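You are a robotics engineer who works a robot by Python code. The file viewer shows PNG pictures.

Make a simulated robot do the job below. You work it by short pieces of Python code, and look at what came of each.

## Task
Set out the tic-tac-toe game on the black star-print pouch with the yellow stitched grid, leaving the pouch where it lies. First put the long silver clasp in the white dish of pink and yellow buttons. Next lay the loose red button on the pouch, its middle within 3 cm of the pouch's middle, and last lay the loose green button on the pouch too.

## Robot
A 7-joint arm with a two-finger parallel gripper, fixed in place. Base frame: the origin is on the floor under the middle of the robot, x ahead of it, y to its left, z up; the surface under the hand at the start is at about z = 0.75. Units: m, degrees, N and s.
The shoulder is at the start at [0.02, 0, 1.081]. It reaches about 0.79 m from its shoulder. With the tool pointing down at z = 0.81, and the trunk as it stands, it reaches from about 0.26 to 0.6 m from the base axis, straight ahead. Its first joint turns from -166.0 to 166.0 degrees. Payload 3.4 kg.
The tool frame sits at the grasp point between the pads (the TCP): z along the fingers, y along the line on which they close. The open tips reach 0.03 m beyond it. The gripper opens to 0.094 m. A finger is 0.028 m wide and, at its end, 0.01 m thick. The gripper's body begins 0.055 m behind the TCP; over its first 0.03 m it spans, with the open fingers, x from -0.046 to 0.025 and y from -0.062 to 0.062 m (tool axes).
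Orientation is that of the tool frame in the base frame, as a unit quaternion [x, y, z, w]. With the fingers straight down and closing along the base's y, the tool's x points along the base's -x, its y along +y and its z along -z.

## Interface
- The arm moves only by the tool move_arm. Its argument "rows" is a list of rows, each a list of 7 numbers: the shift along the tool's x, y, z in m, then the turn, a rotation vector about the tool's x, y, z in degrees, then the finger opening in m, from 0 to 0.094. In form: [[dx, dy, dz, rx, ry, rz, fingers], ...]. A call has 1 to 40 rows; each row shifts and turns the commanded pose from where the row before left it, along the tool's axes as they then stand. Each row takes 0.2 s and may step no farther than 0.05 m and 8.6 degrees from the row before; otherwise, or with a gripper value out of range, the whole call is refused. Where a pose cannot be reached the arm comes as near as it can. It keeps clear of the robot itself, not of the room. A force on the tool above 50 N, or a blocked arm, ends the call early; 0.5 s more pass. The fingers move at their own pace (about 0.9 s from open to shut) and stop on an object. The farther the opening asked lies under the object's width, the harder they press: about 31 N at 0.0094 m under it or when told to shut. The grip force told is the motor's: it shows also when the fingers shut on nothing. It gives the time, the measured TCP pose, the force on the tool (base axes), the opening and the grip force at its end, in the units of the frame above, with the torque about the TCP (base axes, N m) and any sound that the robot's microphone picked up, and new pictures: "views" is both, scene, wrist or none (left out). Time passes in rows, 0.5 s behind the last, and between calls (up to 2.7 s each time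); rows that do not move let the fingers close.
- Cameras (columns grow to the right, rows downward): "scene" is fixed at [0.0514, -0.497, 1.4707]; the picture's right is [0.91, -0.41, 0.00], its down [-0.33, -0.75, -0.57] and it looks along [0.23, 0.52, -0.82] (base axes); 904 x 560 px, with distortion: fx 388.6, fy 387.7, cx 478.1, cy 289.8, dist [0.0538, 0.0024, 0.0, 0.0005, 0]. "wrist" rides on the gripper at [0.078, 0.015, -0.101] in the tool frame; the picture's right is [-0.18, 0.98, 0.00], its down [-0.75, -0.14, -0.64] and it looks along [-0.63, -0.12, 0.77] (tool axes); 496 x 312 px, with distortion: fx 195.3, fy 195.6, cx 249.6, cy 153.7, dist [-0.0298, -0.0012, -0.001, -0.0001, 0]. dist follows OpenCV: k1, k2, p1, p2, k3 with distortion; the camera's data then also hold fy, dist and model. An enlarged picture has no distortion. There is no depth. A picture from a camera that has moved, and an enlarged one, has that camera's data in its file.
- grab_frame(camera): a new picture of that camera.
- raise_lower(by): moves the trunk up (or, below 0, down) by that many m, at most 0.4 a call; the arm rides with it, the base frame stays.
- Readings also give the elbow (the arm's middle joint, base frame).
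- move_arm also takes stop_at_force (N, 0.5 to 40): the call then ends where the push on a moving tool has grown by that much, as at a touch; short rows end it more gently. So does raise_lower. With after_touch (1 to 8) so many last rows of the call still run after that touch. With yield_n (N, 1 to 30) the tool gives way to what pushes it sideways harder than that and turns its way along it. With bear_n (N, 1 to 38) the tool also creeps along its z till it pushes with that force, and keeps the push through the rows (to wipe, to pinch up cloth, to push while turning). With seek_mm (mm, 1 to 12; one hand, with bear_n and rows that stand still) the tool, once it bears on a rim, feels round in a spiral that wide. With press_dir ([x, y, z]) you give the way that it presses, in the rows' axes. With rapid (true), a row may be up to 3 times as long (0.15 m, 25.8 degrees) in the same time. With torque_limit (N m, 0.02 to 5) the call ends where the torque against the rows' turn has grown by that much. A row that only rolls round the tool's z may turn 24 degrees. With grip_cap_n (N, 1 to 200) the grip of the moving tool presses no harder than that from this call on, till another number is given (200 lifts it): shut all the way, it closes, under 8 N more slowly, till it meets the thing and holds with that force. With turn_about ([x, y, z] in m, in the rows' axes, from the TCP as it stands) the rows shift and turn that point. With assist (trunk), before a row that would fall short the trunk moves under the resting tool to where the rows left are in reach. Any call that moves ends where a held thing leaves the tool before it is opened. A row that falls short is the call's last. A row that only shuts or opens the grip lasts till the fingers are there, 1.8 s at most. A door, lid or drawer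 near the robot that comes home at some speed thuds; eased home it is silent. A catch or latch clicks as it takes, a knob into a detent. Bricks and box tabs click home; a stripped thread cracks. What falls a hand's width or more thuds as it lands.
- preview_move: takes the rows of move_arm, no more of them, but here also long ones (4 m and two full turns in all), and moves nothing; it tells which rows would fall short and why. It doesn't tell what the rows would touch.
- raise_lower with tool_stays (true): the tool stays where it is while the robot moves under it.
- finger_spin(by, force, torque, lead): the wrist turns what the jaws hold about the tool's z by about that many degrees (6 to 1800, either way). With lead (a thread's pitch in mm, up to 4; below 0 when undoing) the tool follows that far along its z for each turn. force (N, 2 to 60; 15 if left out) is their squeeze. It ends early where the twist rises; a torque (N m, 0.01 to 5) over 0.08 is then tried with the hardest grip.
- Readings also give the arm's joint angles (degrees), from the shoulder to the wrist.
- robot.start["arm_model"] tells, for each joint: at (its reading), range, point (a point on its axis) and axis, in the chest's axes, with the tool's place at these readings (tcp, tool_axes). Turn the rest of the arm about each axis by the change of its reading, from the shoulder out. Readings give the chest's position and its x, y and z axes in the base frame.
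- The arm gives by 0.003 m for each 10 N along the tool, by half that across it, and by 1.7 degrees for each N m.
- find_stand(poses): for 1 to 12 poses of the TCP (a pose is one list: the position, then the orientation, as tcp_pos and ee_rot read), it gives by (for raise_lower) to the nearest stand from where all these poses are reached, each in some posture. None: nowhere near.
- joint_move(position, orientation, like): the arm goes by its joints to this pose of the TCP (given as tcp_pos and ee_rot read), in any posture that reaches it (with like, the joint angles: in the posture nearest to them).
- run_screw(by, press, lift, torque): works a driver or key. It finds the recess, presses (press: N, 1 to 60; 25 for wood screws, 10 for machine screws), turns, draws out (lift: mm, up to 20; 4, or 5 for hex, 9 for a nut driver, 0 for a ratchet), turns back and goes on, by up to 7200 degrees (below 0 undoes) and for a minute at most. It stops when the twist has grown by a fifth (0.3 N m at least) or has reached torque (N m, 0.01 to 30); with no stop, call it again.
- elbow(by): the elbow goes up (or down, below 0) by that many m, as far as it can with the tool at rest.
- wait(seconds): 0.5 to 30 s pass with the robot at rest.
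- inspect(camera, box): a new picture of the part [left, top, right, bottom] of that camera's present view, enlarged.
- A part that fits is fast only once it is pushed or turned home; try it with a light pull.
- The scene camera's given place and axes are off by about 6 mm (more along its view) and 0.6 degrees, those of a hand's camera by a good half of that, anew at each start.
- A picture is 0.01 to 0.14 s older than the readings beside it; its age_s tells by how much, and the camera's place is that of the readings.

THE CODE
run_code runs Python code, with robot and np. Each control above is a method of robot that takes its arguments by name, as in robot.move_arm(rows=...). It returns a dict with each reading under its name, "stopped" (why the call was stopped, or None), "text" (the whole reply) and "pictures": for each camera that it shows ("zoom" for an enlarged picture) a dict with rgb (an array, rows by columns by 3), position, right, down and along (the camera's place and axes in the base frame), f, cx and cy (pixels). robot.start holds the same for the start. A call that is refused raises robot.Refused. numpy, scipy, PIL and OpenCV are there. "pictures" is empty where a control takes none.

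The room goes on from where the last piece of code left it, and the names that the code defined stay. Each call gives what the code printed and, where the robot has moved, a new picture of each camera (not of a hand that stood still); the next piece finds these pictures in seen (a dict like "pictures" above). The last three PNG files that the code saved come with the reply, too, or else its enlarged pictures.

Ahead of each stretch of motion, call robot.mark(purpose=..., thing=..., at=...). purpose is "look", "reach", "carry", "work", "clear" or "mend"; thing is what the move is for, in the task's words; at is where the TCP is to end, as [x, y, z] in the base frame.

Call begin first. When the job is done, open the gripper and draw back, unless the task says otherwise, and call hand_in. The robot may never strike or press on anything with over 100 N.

Request:
begin()

```text
The code runs in /workdir/runs/start0.
time: 0.0
tcp_pos: [0.367, 0.1977, 0.9696]
ee_rot: [0.0, 1.0, -0.001, -0.002]
ft_force: [0.5, 0.6, 0.3]
wrist_torque: [-0.02, 0.04, 0.0]
width: 0.0941
grip_force: 0.1
joint angles: [-29.4, 31.1, 0.5, 105.5, 0.4, 43.3, 29.6]
elbow: [0.1925, 0.0937, 1.3395]
trunk travel left (down, up): [-0.2, 0.186]
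chest position: [0.002, 0.0008, 1.0798]
chest axes: [[1.0, -0.0002, -0.0014], [0.0002, 1.0, -0.0014], [0.0014, 0.0014, 1.0]]
at 0 s; pictures: scene, wrist
```

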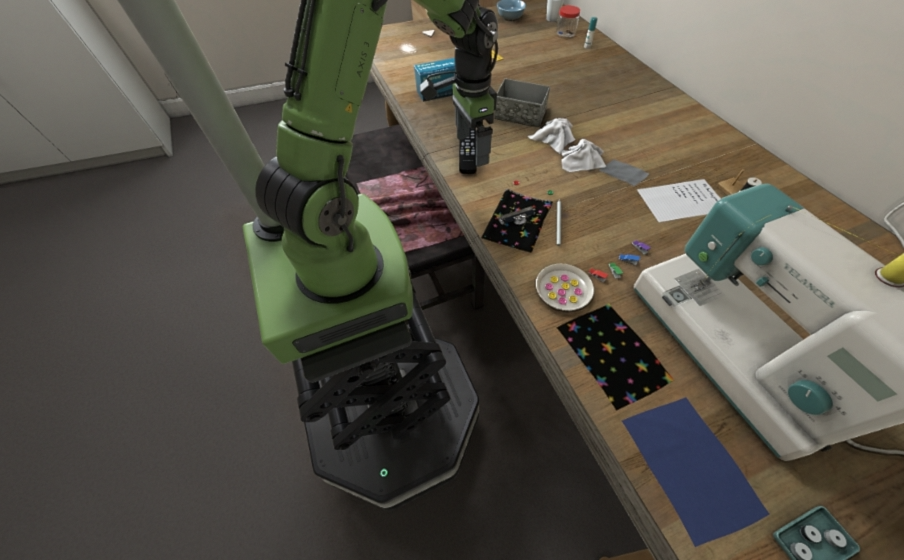

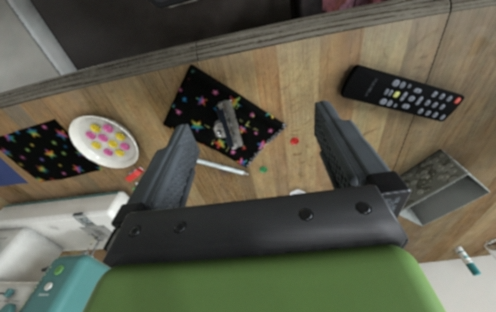

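```python
from PIL import Image
import cv2
print(robot.start.keys())
for k,v in robot.start['pictures'].items():
    print(k,{a:b for a,b in v.items() if a!='rgb'})
z1=robot.inspect(camera='scene',box=[470,170,590,260])
z2=robot.inspect(camera='wrist',box=[150,55,320,190])
z3=robot.inspect(camera='scene',box=[520,230,670,330])
print(z1['text'])
print({a:b for a,b in z1['pictures']['zoom'].items() if a!='rgb'})
```

```text
dict_keys(['stopped', 'text', 'time', 'tcp_pos', 'ee_rot', 'ft_force', 'wrist_torque', 'width', 'grip_force', 'joint angles', 'elbow', 'trunk travel left (down, up)', 'chest position', 'chest axes', 'pictures', 'arm_model'])
scene {'position': array([ 0.0514, -0.497 ,  1.4707]), 'right': array([ 0.9136, -0.4067,  0.    ]), 'down': array([-0.3329, -0.7477, -0.5746]), 'along': array([ 0.2337,  0.5249, -0.8184]), 'f': 388.6, 'cx': 478.1, 'cy': 289.8, 'fy': 387.7, 'dist': array([0.0538, 0.0024, 0.    , 0.0005, 0.    ]), 'model': 'radial', 'age_s': 0.027}
wrist {'position': array([0.2894, 0.2114, 1.0704]), 'right': array([1.844e-01, 9.828e-01, 2.000e-04]), 'down': array([ 0.7542, -0.1416,  0.6411]), 'along': array([ 0.6302, -0.118 , -0.7675]), 'f': 195.3, 'cx': 249.6, 'cy': 153.7, 'fy': 195.6, 'dist': array([-0.0298, -0.0012, -0.001 , -0.0001,  0.    ]), 'model': 'radial', 'age_s': 0.041}
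6.28 times; it has an f, cx and cy of its own
{'position': array([ 0.0514, -0.497 ,  1.4707]), 'right': array([ 0.9136, -0.4067,  0.    ]), 'down': array([-0.3329, -0.7477, -0.5746]), 'along': array([ 0.2337,  0.5249, -0.8184]), 'f': 2441.2, 'cx': 127.7, 'cy': 750.7, 'age_s': 0.027}
at 0 s; pictures: 002_zoom.png, 003_zoom.png, 004_zoom.png
```

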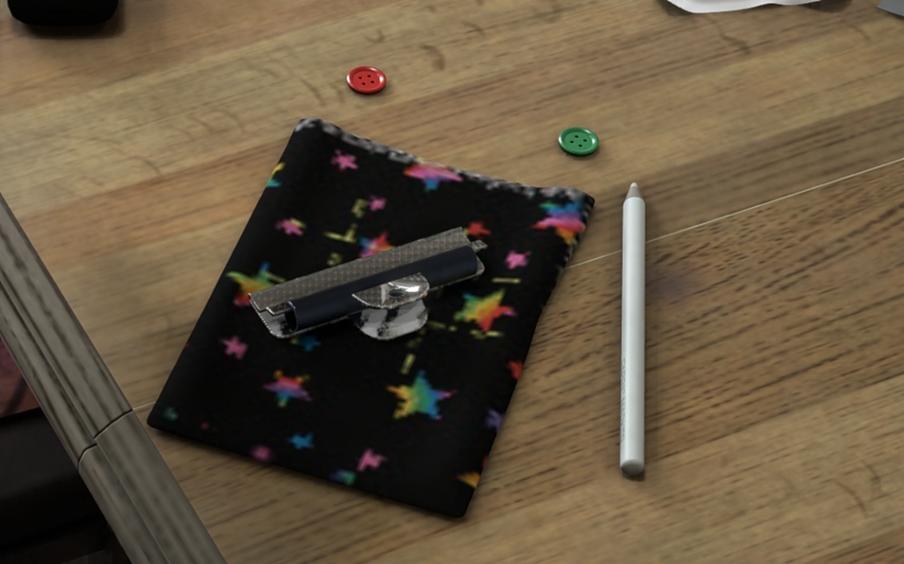

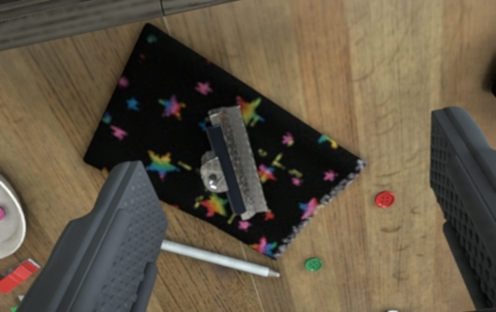

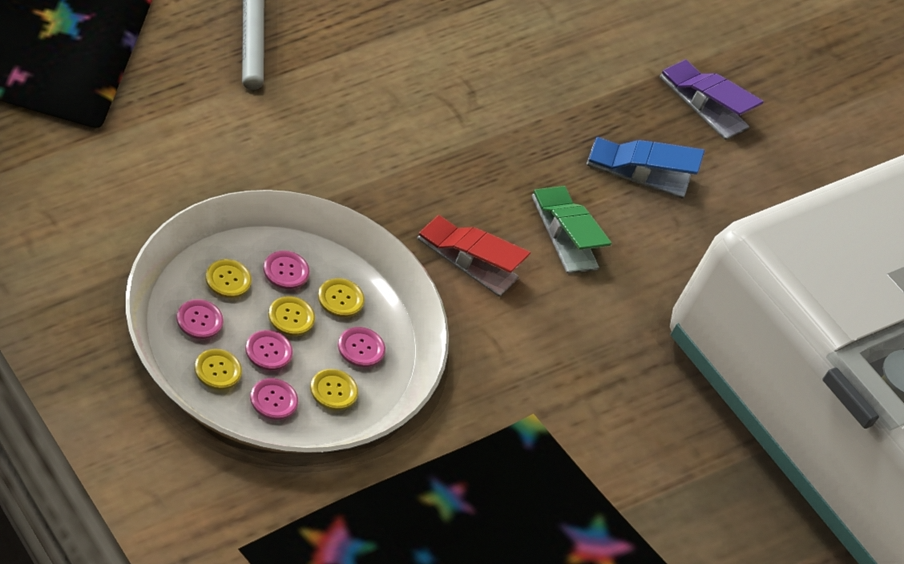

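```python
from scipy.spatial.transform import Rotation as Rot
def ray(p,u,v):
    if 'dist' in p and p.get('dist') is not None:
        K=np.array([[p['f'],0,p['cx']],[0,p.get('fy',p['f']),p['cy']],[0,0,1]])
        x,y=cv2.undistortPoints(np.array([[[u,v]]],float),K,np.array(p['dist'],float))[0,0]
    else:
        x=(u-p['cx'])/p['f']; y=(v-p['cy'])/p.get('fy',p['f'])
    d=p['right']*x+p['down']*y+p['along']
    return np.array(p['position']),d/np.linalg.norm(d)
def onz(p,u,v,z):
    o,d=ray(p,u,v); return o+d*(z-o[2])/d[2]
def tri(*obs):
    A=np.zeros((3,3));b=np.zeros(3);rs=[]
    for p,u,v in obs:
        o,d=ray(p,u,v);M=np.eye(3)-np.outer(d,d);A+=M;b+=M@o;rs.append((o,M))
    X=np.linalg.solve(A,b)
    return X,[float(np.linalg.norm(M@(X-o))) for o,M in rs]
def proj(p,X):
    X=np.array(X,float)-p['position']
    x,y,z=X@p['right'],X@p['down'],X@p['along']
    x/=z;y/=z
    if 'dist' in p and p.get('dist') is not None:
        k1,k2,p1,p2,k3=p['dist'];r2=x*x+y*y;s=1+k1*r2+k2*r2*r2+k3*r2**3
        x,y=x*s+2*p1*x*y+p2*(r2+2*x*x),y*s+p1*(r2+2*y*y)+2*p2*x*y
    return np.array([p['cx']+p['f']*x,p['cy']+p.get('fy',p['f'])*y])
np.set_printoptions(precision=4,suppress=True)
Z1=z1['pictures']['zoom'];Z2=z2['pictures']['zoom'];Z3=z3['pictures']['zoom']
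for n,a,b in [('red',(366,79),(385,199)),('green',(578,141),(313,264)),('c1',(304,119),(366,161)),('c2',(594,199),(275,259)),('c3',(463,517),(83,159)),('c4',(148,424),(148,23)),('pentip',(634,184),(279,275))]:
    print(n,tri((Z1,*a),(Z2,*b)),onz(Z1,*a,0.75),onz(Z2,*b,0.75))
za=robot.inspect(camera='scene',box=[497,195,542,223])
zb=robot.inspect(camera='wrist',box=[200,92,260,158])
```

```text
red (array([0.5107, 0.2537, 0.7627]), [0.01276976227062911, 0.012769762270628955]) [0.5038 0.2571 0.75  ] [0.5365 0.2583 0.75  ]
green (array([0.5772, 0.1834, 0.7604]), [0.012497591777380105, 0.012497591777380426]) [0.5697 0.1828 0.75  ] [0.6047 0.184  0.75  ]
c1 (array([0.4745, 0.242 , 0.7593]), [0.011518478191513692, 0.011518478191513564]) [0.4666 0.2445 0.75  ] [0.4941 0.2442 0.75  ]
c2 (array([0.5659, 0.1493, 0.7588]), [0.012255730787080645, 0.012255730787080626]) [0.5574 0.148  0.75  ] [0.5908 0.1479 0.75  ]
c3 (array([0.4347, 0.0173, 0.75  ]), [0.012610101738487502, 0.012610101738487534]) [0.4206 0.0134 0.75  ] [0.4488 0.0137 0.75  ]
c4 (array([0.3443, 0.1091, 0.7489]), [0.013918545881410352, 0.0139185458814104]) [0.3292 0.1071 0.75  ] [0.3582 0.1063 0.75  ]
pentip (array([0.585 , 0.1491, 0.7611]), [0.012591262674461022, 0.012591262674460852]) [0.5779 0.1491 0.75  ] [0.6139 0.1475 0.75  ]
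at 0 s; pictures: 005_zoom.png, 006_zoom.png
```

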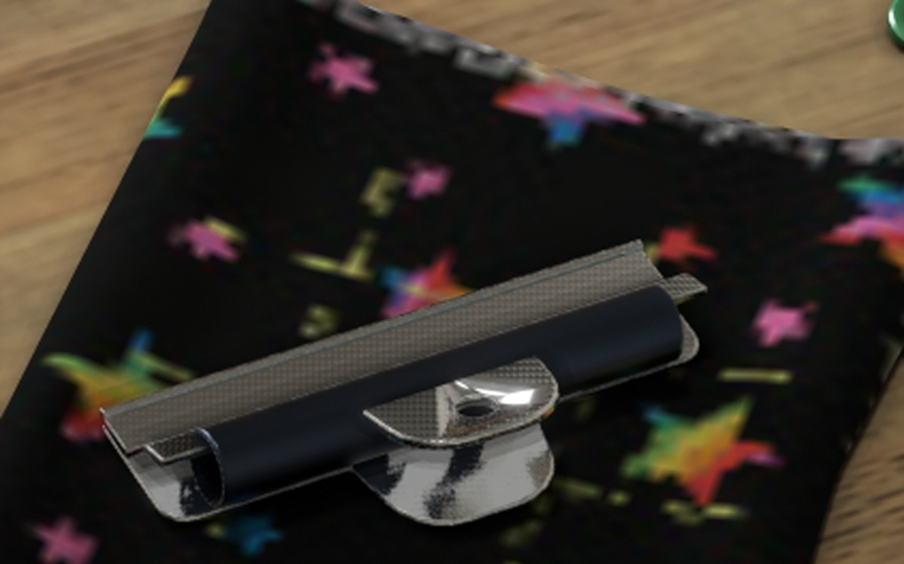

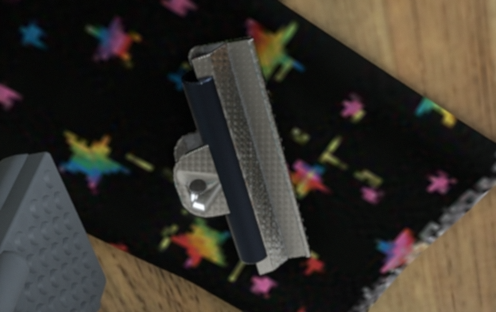

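```python
ZA=za['pictures']['zoom'];ZB=zb['pictures']['zoom']
S0=robot.start['pictures']['scene'];W0=robot.start['pictures']['wrist']
zc=robot.inspect(camera='scene',box=[420,80,540,180]);ZC=zc['pictures']['zoom']
tcp=np.array(robot.start['tcp_pos']);R0=Rot.from_quat(robot.start['ee_rot']).as_matrix()
def draw(p,pts,name,scale=1):
    im=np.ascontiguousarray(p['rgb']).copy()
    if scale!=1: im=cv2.resize(im,None,fx=scale,fy=scale,interpolation=cv2.INTER_CUBIC)
    for X in pts:
        u,v=(proj(p,X)+0.5)*scale-0.5
        cv2.circle(im,(int(round(u)),int(round(v))),3,(255,0,0),1)
    Image.fromarray(im).save(name)
pts=[tcp+R0@np.array([x,y,0.03]) for x in(-.014,.014) for y in (-.057,-.047,.047,.057)]+[tcp]
draw(ZC,pts,'a.png')
draw(W0,pts,'b.png',2)
print(robot.start['arm_model'])
```

```text
{'at': [-29.36, 31.13, 0.53, 105.51, 0.35, 43.33, 29.59], 'range': [[-164.0, 164.0], [-84.0, 118.0], [-147.0, 147.0], [2.0, 147.0], [-84.0, 84.0], [-115.0, 115.0], [-172.0, 172.0]], 'point': [[0.0188, -0.0013, -0.1535], [0.0185, -0.0015, 0.0008], [0.0619, 0.0228, 0.0835], [0.1888, 0.0945, 0.2589], [0.3208, 0.1708, 0.1481], [0.3637, 0.1952, 0.0961], [0.3638, 0.1953, 0.0261]], 'axis': [[0.0013, 0.0014, -1.0], [-0.4903, 0.8715, 0.0006], [0.4494, 0.2523, 0.857], [-0.4972, 0.8676, 0.0053], [-0.6315, -0.3577, -0.688], [-0.4935, 0.8697, 0.0009], [0.0016, 0.0019, -1.0]], 'slides': [False, False, False, False, False, False, False], 'tcp': [0.3641, 0.1956, -0.1089], 'tool_axes': [[-1.0, 0.0003, -0.0016], [0.0003, 1.0, 0.0019], [0.0016, 0.0019, -1.0]]}
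at 0 s; pictures: a.png, b.png
```

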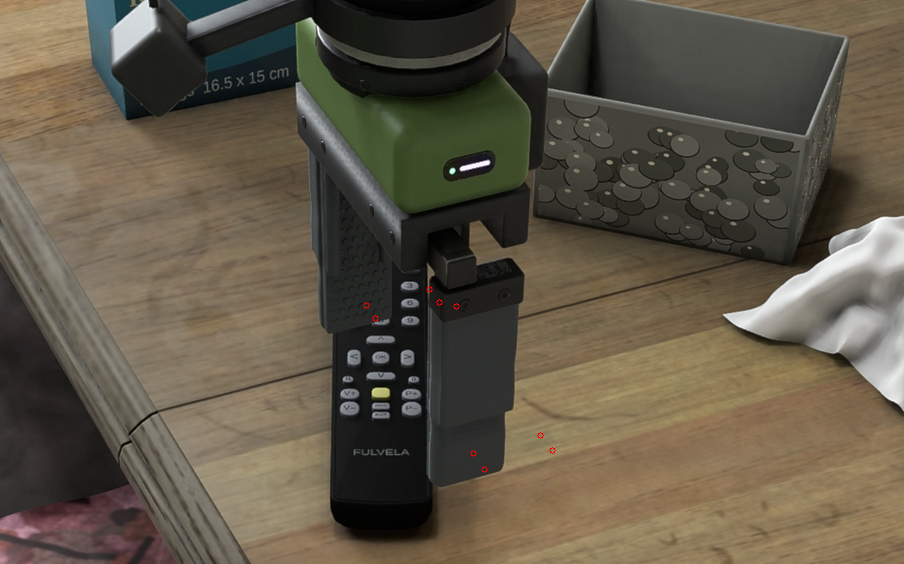

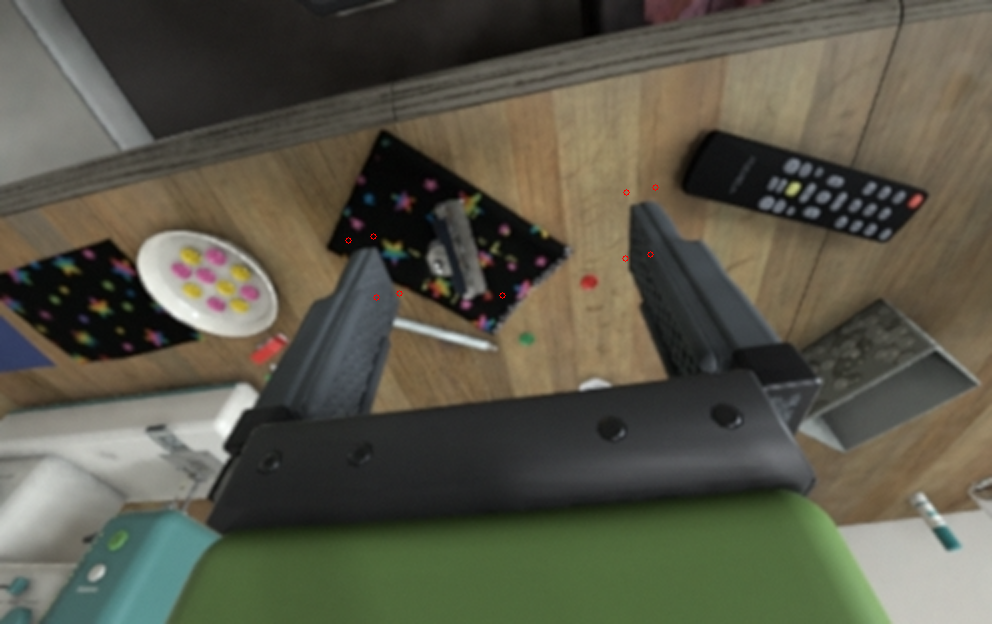

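```python
zd=robot.inspect(camera='wrist',box=[160,110,220,170]);ZD=zd['pictures']['zoom']
ze=robot.inspect(camera='wrist',box=[295,90,355,150]);ZE=ze['pictures']['zoom']
draw(ZD,pts,'a.png');draw(ZE,pts,'b.png')
zf=robot.inspect(camera='scene',box=[450,120,510,175]);ZF=zf['pictures']['zoom']
draw(ZF,pts,'c.png')
for Z in (ZD,ZE,ZF): print(Z['rgb'].shape,[proj(Z,p).round(0) for p in pts])
```

```text
(312, 496, 3) [array([238., 197.]), array([296., 189.]), array([882.,  98.]), array([949.,  87.]), array([165.,  51.]), array([229.,  40.]), array([886., -74.]), array([962., -88.]), array([564., 194.])]
(312, 496, 3) [array([-461.,  301.]), array([-403.,  293.]), array([179., 202.]), array([246., 192.]), array([-534.,  156.]), array([-470.,  145.]), array([183.,  31.]), array([259.,  18.]), array([-136.,  298.])]
(564, 904, 3) [array([633., 410.]), array([612., 383.]), array([430., 143.]), array([412., 119.]), array([510., 445.]), array([490., 417.]), array([314., 173.]), array([296., 148.]), array([460., 150.])]
at 0 s; pictures: a.png, b.png, c.png
```

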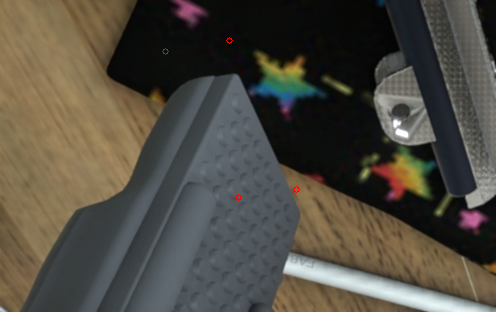

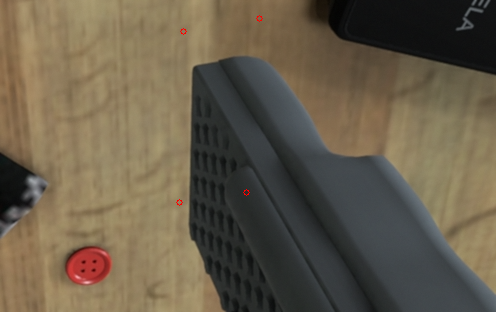

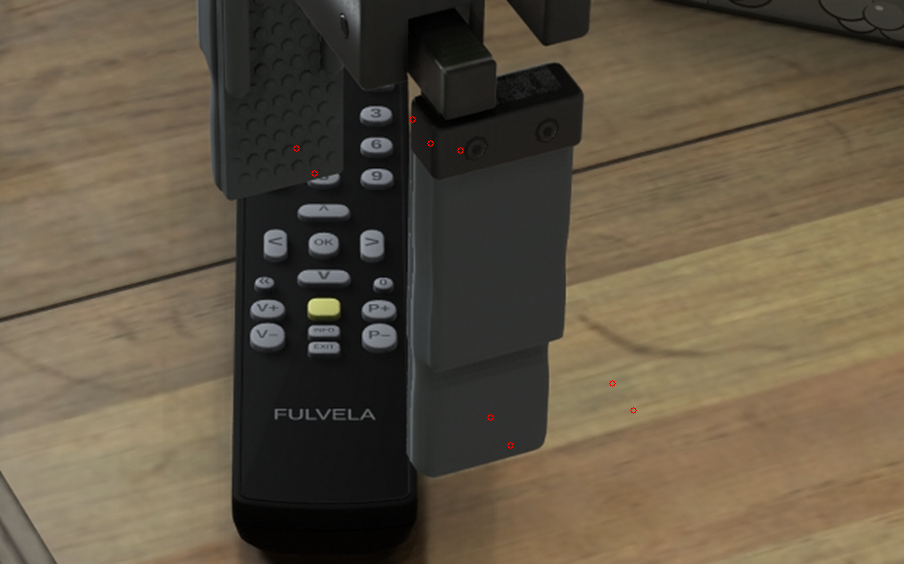

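```python
zg=robot.inspect(camera='wrist',box=[60,105,150,180]);ZG=zg['pictures']['zoom']
zh=robot.inspect(camera='wrist',box=[330,55,480,135]);ZH=zh['pictures']['zoom']
zi=robot.inspect(camera='wrist',box=[240,125,320,185]);ZI=zi['pictures']['zoom']
```

```text
at 0 s; pictures: 011_zoom.png, 012_zoom.png, 013_zoom.png
```

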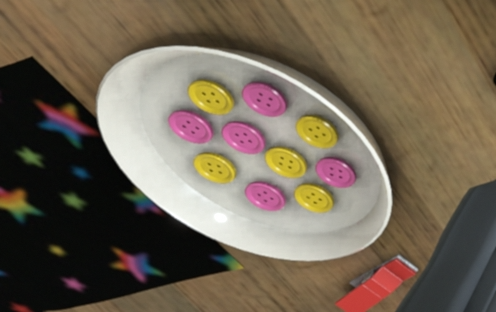

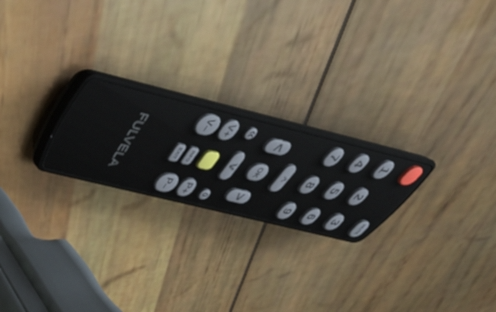

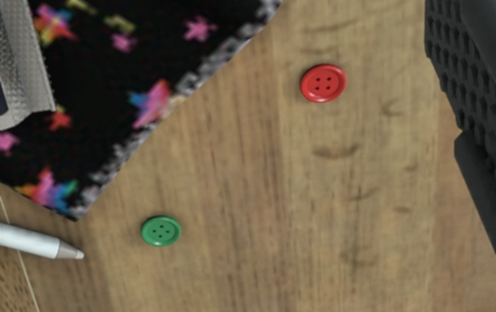

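```python
from scipy.optimize import least_squares
for uv in [(228,277),(286,269),(341,297),(199,318),(291,315),(268,350),(361,346),(217,368),(274,398),(334,388)]:
    print(uv,proj(ZG,onz(Z3,*uv,0.755)+[0.027,0,0]).round(0))
```

```text
(228, 277) [312. 126.]
(286, 269) [330. 166.]
(341, 297) [308. 192.]
(199, 318) [260.  93.]
(291, 315) [280. 156.]
(268, 350) [237. 131.]
(361, 346) [259. 190.]
(217, 368) [206.  91.]
(274, 398) [185. 121.]
(334, 388) [210. 162.]
at 0 s; pictures: none, as the robot has not moved
```

```python
def corr(p,d):
    q=dict(p);B=np.array([p['right'],p['down'],p['along']]).T
    # re-orthonormalise
    U,_,Vt=np.linalg.svd(B);B=U@Vt
    q['position']=np.array(p['position'])+B@d[:3]
    B2=B@Rot.from_rotvec(d[3:6]).as_matrix()
    q['right'],q['down'],q['along']=B2.T
    return q
OBS={}  # name -> list of (kind,pic,u,v)
def add(n,k,p,u,v): OBS.setdefault(n,[]).append((k,p,u,v))
dish=[((228,277),(316,131)),((286,269),(336,172)),((341,297),(313,198)),((199,318),(264,99)),((291,315),(286,162)),((268,350),(243,137)),((361,346),(265,196)),((217,368),(211,97)),((274,398),(190,127)),((334,388),(214,168))]
for i,(a,b) in enumerate(dish): add('d%d'%i,'s',Z3,*a);add('d%d'%i,'w',ZG,*b)
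add('red','s',Z1,366,79);add('red','w',ZI,323,83)
add('green','s',Z1,578,140.5);add('green','w',ZI,160.5,231)
add('pentip','s',Z1,634,184);add('pentip','w',ZI,83,256)
add('c3','s',Z1,463,517);add('c3','w',Z2,83,159)
add('c4','s',Z1,148,424);add('c4','w',Z2,148,23)
add('ry','s',ZF,323,307);add('ry','w',ZH,208,160)
add('rok','s',ZF,323,243);add('rok','w',ZH,257,172)
add('r9','s',ZF,376,177);add('r9','w',ZH,287,211)
add('hole','s',ZA,477,409);add('hole','w',ZB,198,185)
add('jawL','s',ZA,102,410);add('jawL','w',ZB,252,39)
add('jawR','s',ZA,640,240);add('jawR','w',ZB,309,256)
add('s1','s',ZA,343,72);add('s1','w',ZB,440,182)
add('s2','s',ZA,783,322);add('s2','w',ZB,263,285)
add('s3','s',ZA,424,180);add('s3','w',ZB,371,194)
add('s4','s',ZA,205,240);add('s4','w',ZB,352,107)
add('s5','s',ZA,680,244);add('s5','w',ZB,314,265)
FING=[('w',ZD,(1,-1,0),(236,73)),('w',ZD,(-1,-1,0),(300,213)),('w',ZE,(1,1,0),(194,66)),('w',ZE,(-1,1,0),(191,238)),
('s',ZF,(1,1,0),(228,199)),('s',ZF,(-1,1,0),(343,173)),('s',ZF,(1,-1,1),(426,479)),('s',ZF,(-1,-1,1),(546,447))]
FLAT=[['d%d'%i for i in range(10)],['red','green']]
def fit(verbose=True):
    names=list(OBS)
    X0=[tri(*[(p,u,v) for k,p,u,v in OBS[n]])[0] for n in names]
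    def res(x):
        D={'s':x[:6],'w':x[6:12]};tl,hw=x[12:14]
        r=list(x[:6]/np.array([.006,.006,.009,.0105,.0105,.0105]))+list(x[6:12]/np.array([.0035,.0035,.005,.006,.006,.006]))+[tl/.001,hw/.001]
        P=dict(zip(names,x[14:].reshape(-1,3)))
        cache={}
        def cp(k,p):
            if id(p) not in cache: cache[id(p)]=corr(p,D[k])
            return cache[id(p)]
        for n in names:
            for k,p,u,v in OBS[n]:
                sig=max(1.0,p['f']*(0.0006 if k=='s' else 0.0015))
                r+=list((proj(cp(k,p),P[n])-[u,v])/sig)
        for k,p,(sx,sy,o),uv in FING:
            X=tcp+R0@np.array([sx*(.014+hw),sy*(.047+.01*o),.03+tl])
            r+=list((proj(cp(k,p),X)-uv)/(5 if k=='s' else 4))
        for g in FLAT:
            zz=np.array([P[n][2] for n in g]);r+=list((zz-zz.mean())/0.0005)
        return np.array(r)
    s=least_squares(res,np.r_[np.zeros(14),np.ravel(X0)],x_scale=0.001)
    x=s.x;P=dict(zip(names,x[14:].reshape(-1,3)))
    C=np.linalg.inv(s.jac.T@s.jac);sd=np.sqrt(np.diag(C))
    if verbose:
        print('cost',s.cost,len(s.fun),'scene',x[:3],np.degrees(x[3:6]),'wrist',x[6:9],np.degrees(x[9:12]),x[12:14])
        for i,n in enumerate(names): print(n,P[n],sd[14+3*i:17+3*i])
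    return {'s':x[:6],'w':x[6:12]},P
D,P=fit()
```

```text
cost 9.251907081093565 146 scene [ 0.0068 -0.0074  0.005 ] [ 0.0767  0.9036 -0.3807] wrist [-0.001  -0.0045  0.0005] [ 0.0795 -0.0853 -0.0173] [-0.0002 -0.0002]
d0 [ 0.4516 -0.0793  0.7549] [0.0019 0.0021 0.0027]
d1 [ 0.476  -0.085   0.7547] [0.002  0.0022 0.0028]
d2 [ 0.489  -0.1064  0.7548] [0.0021 0.0023 0.0028]
d3 [ 0.4306 -0.0923  0.7548] [0.0018 0.0021 0.0027]
d4 [ 0.4656 -0.1057  0.7546] [0.002  0.0023 0.0028]
d5 [ 0.4482 -0.1168  0.7546] [0.0019 0.0023 0.0028]
d6 [ 0.4833 -0.1302  0.7547] [0.0022 0.0025 0.0028]
d7 [ 0.425  -0.1162  0.7546] [0.0018 0.0023 0.0028]
d8 [ 0.4382 -0.1377  0.7547] [0.0019 0.0025 0.0028]
d9 [ 0.4623 -0.1433  0.7548] [0.0021 0.0025 0.0028]
red [0.5274 0.2563 0.7534] [0.0022 0.0015 0.0031]
green [0.5944 0.1839 0.7533] [0.0027 0.0015 0.003 ]
pentip [0.6014 0.1485 0.7551] [0.0027 0.0015 0.003 ]
c3 [0.4442 0.0149 0.7509] [0.0016 0.0016 0.0026]
c4 [0.3529 0.1073 0.7516] [0.0011 0.0011 0.0024]
ry [0.4479 0.4146 0.7766] [0.0028 0.0044 0.0049]
rok [0.459  0.4408 0.7774] [0.0033 0.0054 0.0056]
r9 [0.4861 0.4647 0.7768] [0.0041 0.0064 0.0061]
hole [0.4693 0.1199 0.7666] [0.0016 0.0011 0.0025]
jawL [0.4194 0.1532 0.7558] [0.0013 0.001  0.0025]
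jawR [0.5188 0.1531 0.7565] [0.002  0.0012 0.0028]
s1 [0.4939 0.2123 0.7534] [0.0019 0.0012 0.0029]
s2 [0.5331 0.1293 0.7535] [0.0021 0.0013 0.0028]
s3 [0.4949 0.1839 0.7526] [0.0019 0.0012 0.0028]
s4 [0.4534 0.1835 0.7546] [0.0015 0.0011 0.0026]
s5 [0.5272 0.1534 0.7522] [0.0021 0.0012 0.0028]
at 0 s; pictures: none, as the robot has not moved
```

```python
cs=lambda p:corr(p,D['s']);cw=lambda p:corr(p,D['w'])
rimS=[(126,300),(140,248),(190,205),(260,190),(330,203),(400,248),(440,305),(448,350),(428,405),(380,441),(320,452),(250,443),(180,405),(140,355)]
rimW=[(97,103),(108,72),(140,50),(185,45),(250,56),(310,84),(360,128),(388,175),(392,210),(375,243),(320,261),(260,255),(190,227),(130,177),(104,135)]
def rr(x):
    r=[]
    for p,pts_ in ((cs(Z3),rimS),(cw(ZG),rimW)):
        for uv in pts_: r.append(np.linalg.norm(onz(p,*uv,x[2])[:2]-x[:2])-x[3])
    return r
s=least_squares(rr,[.46,-.11,.77,.055]);print('rim',s.x,np.std(s.fun))
flo=[(148,310),(165,262),(200,236),(250,226),(310,238),(370,275),(405,320),(416,360)]
F=np.array([onz(cs(Z3),*uv,.7525) for uv in flo]);s2=least_squares(lambda x:np.linalg.norm(F[:,:2]-x[:2],axis=1)-x[2],[.46,-.11,.04]);print('floor',s2.x)
for n,uv in [('c1',(304,119)),('c2',(594,199)),('c3',(463,517)),('c4',(148,424))]: print(n,onz(cs(Z1),*uv,.752))
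for n,uv in [('c1',(366,161)),('c2',(275,259)),('c3',(83,159)),('c4',(148,23))]: print(n,onz(cw(Z2),*uv,.752))
print('clasp')
for n,a,b in [('tubeL top',(200,430),(215,80)),('upL',(148,448),(200,58)),('lowL',(175,520),(190,50)),('upR',(706,288),(260,275)),('tabrootL',(364,411),(205,146)),('tabrootR',(537,358),(228,214))]:
    print(n,tri((cs(ZA),*a),(cw(ZB),*b)))
for n,uv,z in [('lowtab tip',(495,513),.7535),('lowtabL',(355,468),.7535),('lowtabR',(545,425),.7535),('lowplateL',(175,520),.7535),('lowplateR',(695,358),.7535),('uptab tip',(490,437),.768)]:
    print(n,onz(cs(ZA),*uv,z))
print('uptab tip w',onz(cw(ZB),177,193,.768))
for n,uvs in [('red',[(347,79),(386,80)]),('green',[(558,140),(599,142)])]:
    print(n,np.linalg.norm(onz(cs(Z1),*uvs[0],.753)-onz(cs(Z1),*uvs[1],.753)))
z=robot.inspect(camera='scene',box=[508,175,526,189])
z=robot.inspect(camera='wrist',box=[210,110,245,150])
```

```text
rim [ 0.4574 -0.1115  0.7657  0.064 ] 0.0008561257254509039
floor [ 0.4564 -0.1102  0.054 ]
c1 [0.4909 0.245  0.752 ]
c2 [0.5828 0.1499 0.752 ]
c3 [0.4443 0.0143 0.752 ]
c4 [0.3523 0.1069 0.752 ]
c1 [0.4867 0.2428 0.752 ]
c2 [0.5817 0.148  0.752 ]
c3 [0.4423 0.016  0.752 ]
c4 [0.3532 0.1073 0.752 ]
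clasp
tubeL top (array([0.4292, 0.1374, 0.7621]), [0.00034088988728622093, 0.00034088988728635163])
upL (array([0.4187, 0.135 , 0.7644]), [0.0005068540696014508, 0.0005068540696013855])
lowL (array([0.421 , 0.1292, 0.7523]), [9.969060454413932e-05, 9.969060454422996e-05])
upR (array([0.5187, 0.1321, 0.7642]), [0.00026578944532450947, 0.0002657894453246643])
tabrootL (array([0.453 , 0.1272, 0.7661]), [0.00017261299069498841, 0.00017261299069496722])
tabrootR (array([0.4848, 0.1275, 0.7656]), [0.00038072299153313344, 0.0003807229915330823])
lowtab tip [0.4686 0.1092 0.7535]
lowtabL [0.4525 0.1272 0.7535]
lowtabR [0.4855 0.1237 0.7535]
lowplateL [0.4205 0.1282 0.7535]
lowplateR [0.5156 0.1276 0.7535]
uptab tip [0.4676 0.1123 0.768 ]
uptab tip w [0.4704 0.1112 0.768 ]
red 0.017448887306084092
green 0.017947607376591363
at 0 s; pictures: 014_zoom.png, 015_zoom.png
```

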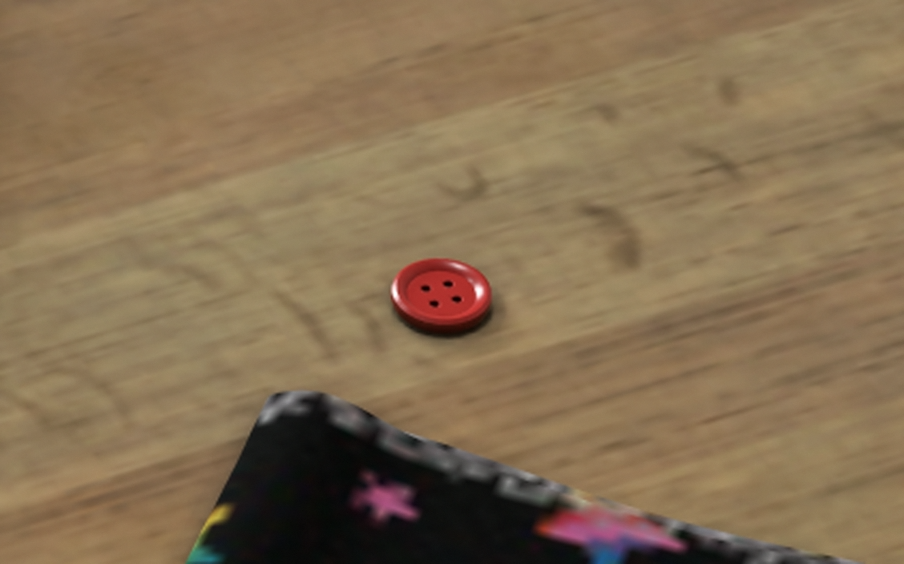

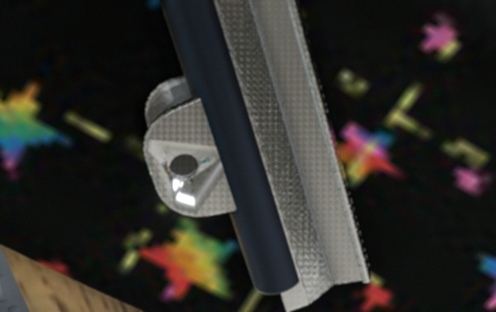

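```python
from scipy.interpolate import CubicSpline, PchipInterpolator
RD=Rot.from_quat([0,1,0,0])
def ori(yaw=0,tilt=0): return Rot.from_euler('z',yaw,degrees=True)*Rot.from_euler('y',tilt,degrees=True)*RD
last=robot.start
def mkrows(wps,R1=None,w1=None,step=0.03,nmin=3,wspan=(0,0.8),rspan=(0,0.9),w0=None,start=None):
    st=start or last
    p0=np.array(st['tcp_pos']);Ra=Rot.from_quat(st['ee_rot'])
    if R1 is None: R1=Ra
    pts_=np.array([p0]+[np.array(w,float) for w in wps])
    s=np.r_[0,np.cumsum(np.linalg.norm(np.diff(pts_,axis=0),axis=1))]
    f=PchipInterpolator(s,pts_) if len(pts_)>2 else (lambda t:p0+np.outer(np.atleast_1d(t)/s[-1],pts_[1]-p0))
    dense=f(np.linspace(0,s[-1],400));L=np.r_[0,np.cumsum(np.linalg.norm(np.diff(dense,axis=0),axis=1))]
    rv=(Ra.inv()*R1).as_rotvec();ang=np.degrees(np.linalg.norm(rv))
    n=max(nmin,int(np.ceil(L[-1]*1.5/step)),int(np.ceil(ang*1.5/7.0/(rspan[1]-rspan[0]))))
    t=np.arange(1,n+1)/n;u=3*t**2-2*t**3
    if w0 is None: w0=cmdw
    if w1 is None: w1=w0
    rows=[];pp=p0;Rp=Ra
    for ti,ui in zip(t,u):
        p=np.array([np.interp(ui*L[-1],L,dense[:,k]) for k in range(3)])
        a=np.clip((ui-rspan[0])/(rspan[1]-rspan[0]),0,1);Rn=Ra*Rot.from_rotvec(rv*a)
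        b=np.clip((ti-wspan[0])/(wspan[1]-wspan[0]),0,1)
        rows.append([*map(float,Rp.inv().apply(p-pp)),*map(float,np.degrees((Rp.inv()*Rn).as_rotvec())),float(w0+(w1-w0)*b)])
        pp=p;Rp=Rn
    return rows
cmdw=0.094
def show(r):
    print({k:r[k] for k in ('stopped','time','tcp_pos','ee_rot','ft_force','width','grip_force','joint angles')})
def go(rows,**kw):
    global last,cmdw
    r=robot.move_arm(rows=rows,**kw);last=r;cmdw=rows[-1][6];show(r)
    if 'sound' in r['text'].lower(): print(r['text'])
    return r
tgt=[0.469,0.131,0.825]
rows=mkrows([[0.445,0.147,0.89],tgt],ori(0),0.066)
print(robot.preview_move(rows=rows)['text'])
print(robot.find_stand(poses=[[0.5274,0.2563,0.78,0,1,0,0],[0.5944,0.1839,0.78,0,1,0,0],[0.457,-0.12,0.785,0,1,0,0],[0.5944,0.1839,0.83,0,1,0,0]])['text'])
robot.mark(purpose='reach',thing='long silver clasp',at=[0.469,0.131,0.784])
r=go(rows)
zj=robot.inspect(camera='wrist',box=[170,95,340,215]);ZJ=zj['pictures']['zoom']
```

```text
every row is in reach
by: None
{'stopped': None, 'time': 3.0, 'tcp_pos': [0.4695, 0.1314, 0.8273], 'ee_rot': [-0.001, 1.0, 0.001, 0.003], 'ft_force': [-0.7, 0.5, 0.7], 'width': 0.0659, 'grip_force': 0.0, 'joint angles': [-18.0, 57.5, -3.9, 87.9, -4.1, 34.2, 18.1]}
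at 3 s; pictures: scene, wrist, 019_zoom.png
```

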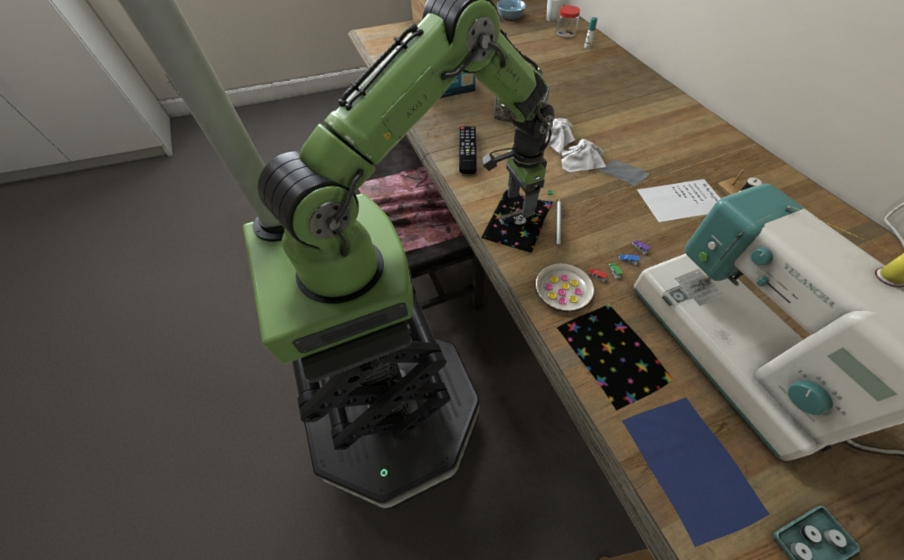

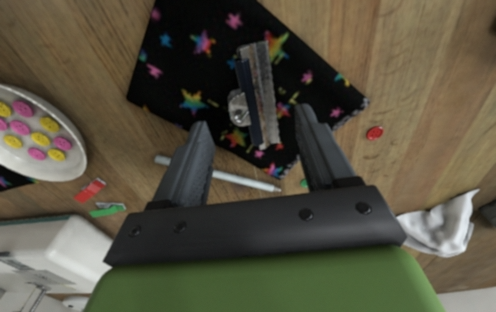

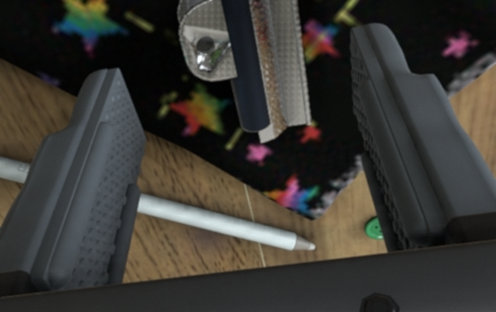

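```python
zk=robot.inspect(camera='wrist',box=[165,25,335,160]);ZK=zk['pictures']['zoom']
zl=robot.inspect(camera='wrist',box=[325,85,405,150]);ZL=zl['pictures']['zoom']
zm=robot.inspect(camera='wrist',box=[0,80,120,200]);ZM=zm['pictures']['zoom']
for p in [[0.5274,0.2563,0.78],[0.5944,0.1839,0.78],[0.457,-0.12,0.785],[0.5944,0.1839,0.83]]:
    print(p,[ (t,robot.find_stand(poses=[p+list(map(float,ori(0,t).as_quat()))])['text']) for t in (0,-5,-10,-15)])
print(r['text'])
```

```text
[0.5274, 0.2563, 0.78] [(0, 'by: None'), (-5, 'by: -0.1'), (-10, 'by: -0.1'), (-15, 'by: -0.1')]
[0.5944, 0.1839, 0.78] [(0, 'by: None'), (-5, 'by: None'), (-10, 'by: None'), (-15, 'by: -0.1')]
[0.457, -0.12, 0.785] [(0, 'by: 0.0'), (-5, 'by: 0.0'), (-10, 'by: 0.0'), (-15, 'by: 0.0')]
[0.5944, 0.1839, 0.83] [(0, 'by: None'), (-5, 'by: None'), (-10, 'by: None'), (-15, 'by: -0.1')]
time: 3.0
tcp_pos: [0.4695, 0.1314, 0.8273]
ee_rot: [-0.001, 1.0, 0.001, 0.003]
ft_force: [-0.7, 0.5, 0.7]
wrist_torque: [0.0, -0.02, -0.02]
width: 0.0659
grip_force: 0.0
joint angles: [-18.0, 57.5, -3.9, 87.9, -4.1, 34.2, 18.1]
elbow: [0.2963, 0.0883, 1.2233]
joints allow a turn about the tool's z of: [190.0, -230.0]
trunk travel left (down, up): [-0.2, 0.186]
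chest position: [0.0024, 0.0006, 1.0798]
chest axes: [[1.0, 0.0, -0.0018], [0.0, 1.0, -0.0012], [0.0018, 0.0012, 1.0]]
at 3 s; pictures: scene, wrist, 021_zoom.png, 022_zoom.png, 023_zoom.png
```

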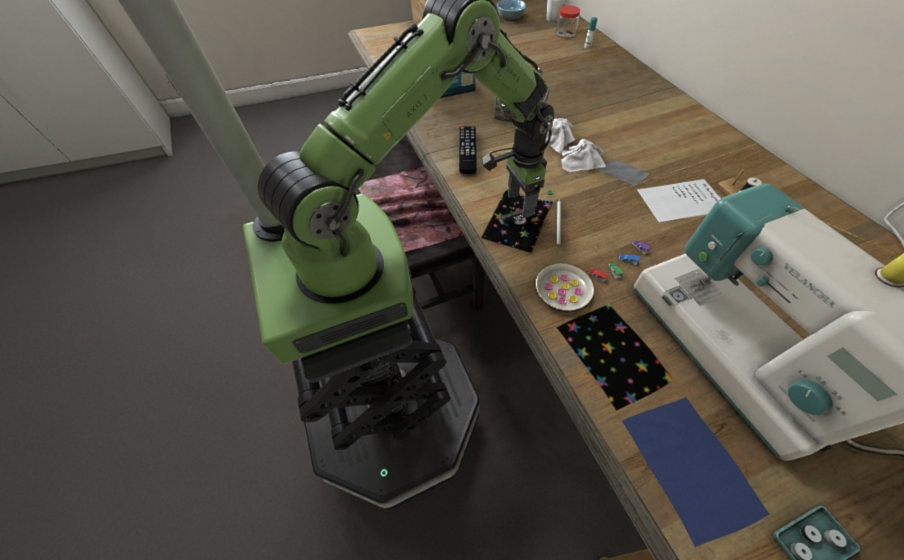

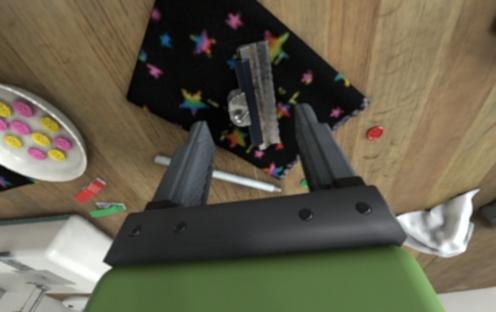

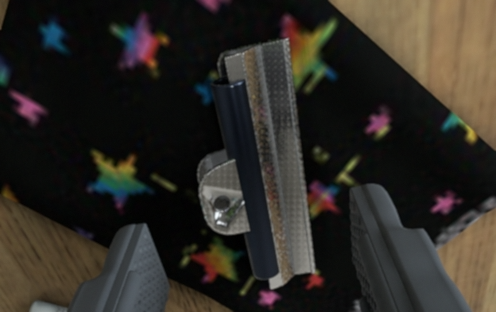

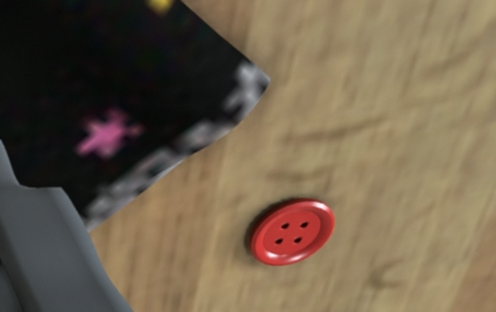

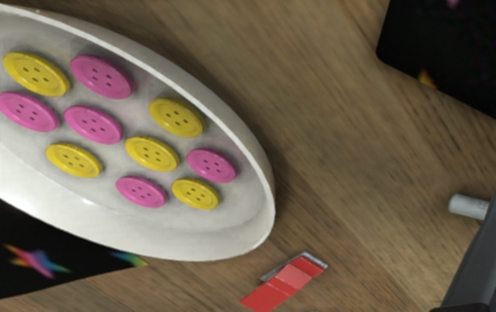

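```python
add('red','w',ZL,292.5,231.5)
for n,uv in [('hole',(222,203)),('jawL',(289,38)),('jawR',(315,272)),('s1',(446,203)),('s2',(268,298)),('s4',(378,122))]: add(n,'w',ZK,*uv)
add('pentip','w',ZJ,316,247)
for i,uv in [(0,(176,117)),(1,(211,165)),(2,(195,193)),(3,(101,76)),(4,(152,153)),(5,(93,124)),(6,(141,191)),(7,(36,73)),(9,(74,160))]: add('d%d'%i,'w',ZM,*uv)
add('s6','s',Z1,301,441);add('s6','w',Z2,133,104);add('s6','w',ZK,54,36)
add('s7','s',Z1,419,397);add('s7','w',Z2,160,164);add('s7','w',ZK,117,179)
add('s8','s',Z1,288,388);add('s8','w',Z2,172,107);add('s8','w',ZK,140,43)
D,P=fit()
print('uptab tip',onz(cw(ZK),200,207,P['hole'][2]+.001), 'lowtab',onz(cw(ZK),198,178,.7535))
```

```text
cost 14.483298994025873 198 scene [ 0.0045 -0.0102  0.0061] [-0.0733  1.0482 -0.3414] wrist [-0.0003 -0.0047  0.0002] [-0.0021 -0.3127 -0.0294] [-0.0002 -0.0001]
d0 [ 0.4508 -0.0798  0.7566] [0.0007 0.0008 0.0014]
d1 [ 0.475  -0.0856  0.7565] [0.0008 0.0008 0.0014]
d2 [ 0.488  -0.1068  0.7565] [0.0008 0.0009 0.0014]
d3 [ 0.4298 -0.0927  0.7565] [0.0008 0.0008 0.0014]
d4 [ 0.4647 -0.1062  0.7564] [0.0008 0.0009 0.0014]
d5 [ 0.4474 -0.1172  0.7564] [0.0008 0.0009 0.0014]
d6 [ 0.4823 -0.1306  0.7565] [0.0009 0.0009 0.0014]
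d7 [ 0.4242 -0.1165  0.7564] [0.0008 0.0009 0.0014]
d8 [ 0.4373 -0.138   0.7564] [0.0009 0.0009 0.0014]
d9 [ 0.4615 -0.1436  0.7565] [0.0009 0.0009 0.0014]
red [0.5272 0.255  0.7533] [0.001  0.0007 0.0016]
green [0.5944 0.1829 0.7534] [0.0011 0.0008 0.0016]
pentip [0.6013 0.1479 0.7554] [0.0011 0.0006 0.0016]
c3 [0.4437 0.0143 0.752 ] [0.0008 0.0008 0.0015]
c4 [0.3528 0.1067 0.7522] [0.0006 0.0007 0.0015]
ry [0.4487 0.4143 0.7755] [0.0019 0.0023 0.0031]
rok [0.46   0.4406 0.7761] [0.0022 0.0029 0.0036]
r9 [0.4872 0.4645 0.7755] [0.0026 0.0034 0.0039]
hole [0.4692 0.1191 0.7673] [0.0007 0.0004 0.0014]
jawL [0.4193 0.1527 0.7562] [0.0006 0.0004 0.0015]
jawR [0.5186 0.1525 0.7568] [0.0009 0.0005 0.0015]
s1 [0.494  0.2114 0.7537] [0.0009 0.0006 0.0016]
s2 [0.5326 0.1282 0.7543] [0.0009 0.0005 0.0015]
s3 [0.4948 0.1831 0.753 ] [0.0009 0.0006 0.0016]
s4 [0.4534 0.1825 0.7549] [0.0007 0.0005 0.0015]
s5 [0.527  0.1525 0.7528] [0.001  0.0007 0.0016]
s6 [0.4046 0.0742 0.7526] [0.0005 0.0005 0.0014]
s7 [0.4579 0.0761 0.7532] [0.0006 0.0005 0.0014]
s8 [0.4122 0.1022 0.7523] [0.0005 0.0005 0.0014]
uptab tip [0.4689 0.1102 0.7683] lowtab [0.4634 0.1095 0.7535]
at 3 s; pictures: none, as the robot has not moved
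```

```python
rows=mkrows([[0.469,0.1308,0.780]],ori(0),0.060,step=0.008,wspan=(0,0.5))
rows.append([0,0,-0.0012,0,0,0,0.060])
r=go(rows,stop_at_force=2.5,after_touch=1)
print(r['text'])
z=robot.inspect(camera='wrist',box=[180,60,330,170])
z=robot.inspect(camera='scene',box=[490,185,555,240])
```

```text
{'stopped': "stopped in row 10: the force on the tool changed by as much as was asked; the commanded pose now lies on the row's line, as far along as the tool got", 'time': 5.9, 'tcp_pos': [0.4658, 0.1299, 0.7803], 'ee_rot': [-0.001, 1.0, -0.001, -0.001], 'ft_force': [0.1, 0.6, 1.7], 'width': 0.06, 'grip_force': 0.1, 'joint angles': [-17.9, 63.8, -3.6, 85.7, -3.7, 30.5, 18.1]}
time: 5.9
tcp_pos: [0.4658, 0.1299, 0.7803]
ee_rot: [-0.001, 1.0, -0.001, -0.001]
ft_force: [0.1, 0.6, 1.7]
wrist_torque: [0.03, -0.01, 0.0]
width: 0.06
grip_force: 0.1
joint angles: [-17.9, 63.8, -3.6, 85.7, -3.7, 30.5, 18.1]
elbow: [0.3097, 0.0925, 1.1919]
joints allow a turn about the tool's z of: [200.0, -230.0]
trunk travel left (down, up): [-0.2, 0.186]
chest position: [0.0023, 0.0006, 1.0798]
chest axes: [[1.0, 0.0, -0.0017], [0.0, 1.0, -0.0012], [0.0017, 0.0012, 1.0]]
stopped in row 10: the force on the tool changed by as much as was asked; the commanded pose now lies on the row's line, as far along as the tool got
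at 6 s; pictures: scene, wrist, 042_zoom.png, 043_zoom.png
```

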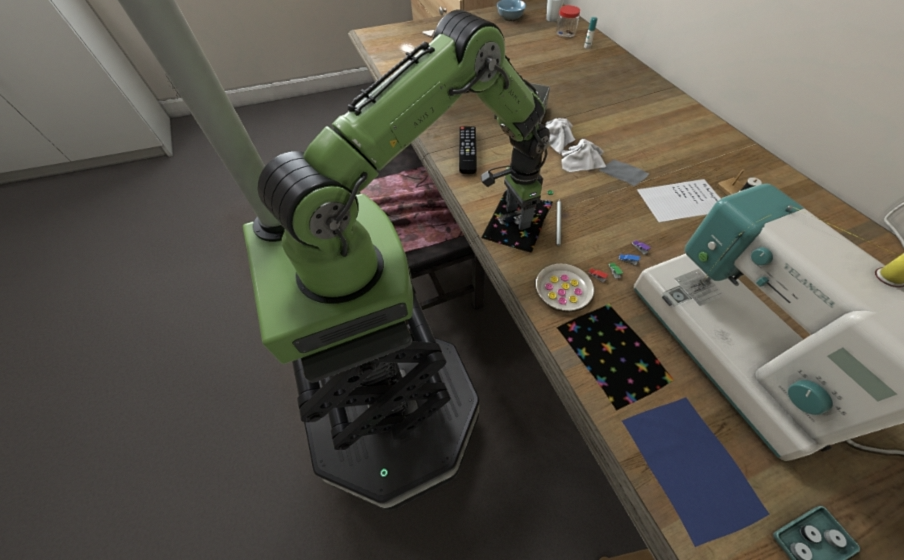

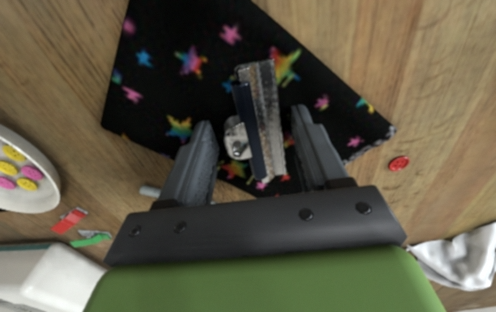

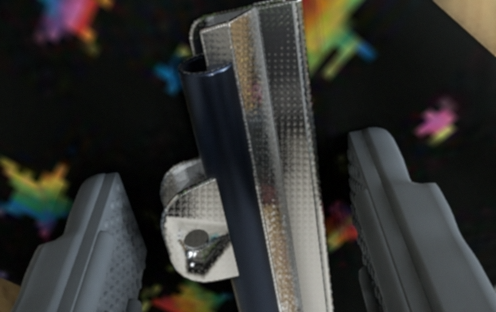

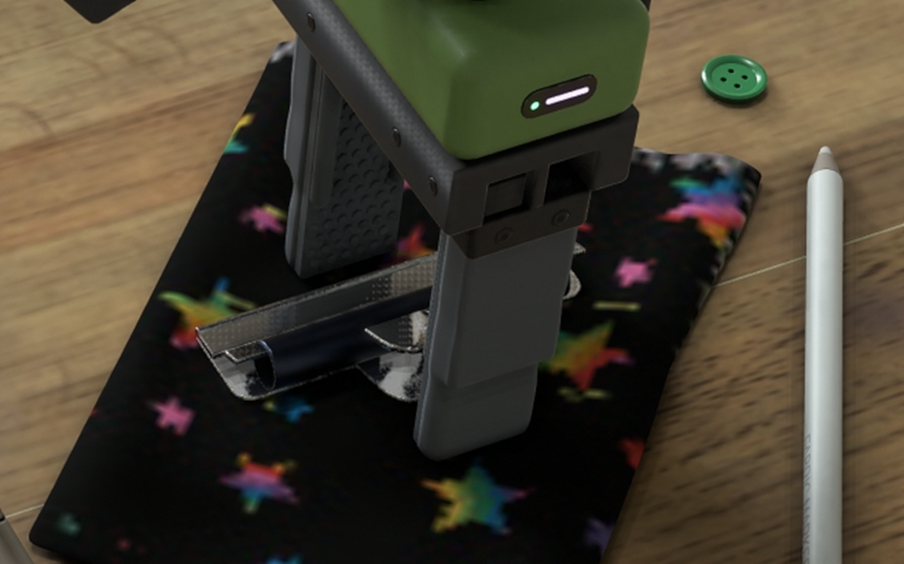

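```python
ZN=z['pictures']['zoom']
ZO=robot.inspect(camera='wrist',box=[165,15,345,150])['pictures']['zoom']
ZP=robot.inspect(camera='wrist',box=[340,115,420,180])['pictures']['zoom']
ZQ=robot.inspect(camera='wrist',box=[215,130,305,195])['pictures']['zoom']
t1=np.array(last['tcp_pos']);R1=Rot.from_quat(last['ee_rot']).as_matrix()
for sx,sy,o in [(1,1,0),(-1,1,0),(1,-1,1),(-1,-1,1)]:
    print(sx,sy,proj(cs(ZN),t1+R1@np.array([sx*.014,sy*(.03+.01*o),.03])))
for n in ['hole','jawL','jawR','s4','s8','red','s2']: print(n,proj(cw(ZO),P[n]),proj(cw(ZP),P[n]),proj(cw(ZQ),P[n]))
```

```text
1 1 [295.6503 291.107 ]
-1 1 [392.3992 260.8809]
1 -1 [423.7822 474.4709]
-1 -1 [523.146 441.838]
hole [205.1492 303.4492] [-436.6111  150.8505] [134.3143  78.6026]
jawL [289.8535 110.1246] [-261.2564 -249.3699] [ 313.5436 -330.461 ]
jawR [315.8747 371.3424] [-207.3874  291.403 ] [368.6029 222.2607]
s4 [399.7276 208.0049] [-33.7952 -46.7382] [ 546.0308 -123.352 ]
s8 [ 99.9795 114.817 ] [-654.3333 -239.6558] [ -88.2187 -320.5322]
red [579.8556 347.5838] [339.1058 242.218 ] [927.1713 171.9889]
s2 [260.7844 396.0906] [-321.4352  342.6368] [252.0351 274.6266]
at 6 s; pictures: 045_zoom.png, 046_zoom.png, 047_zoom.png
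```

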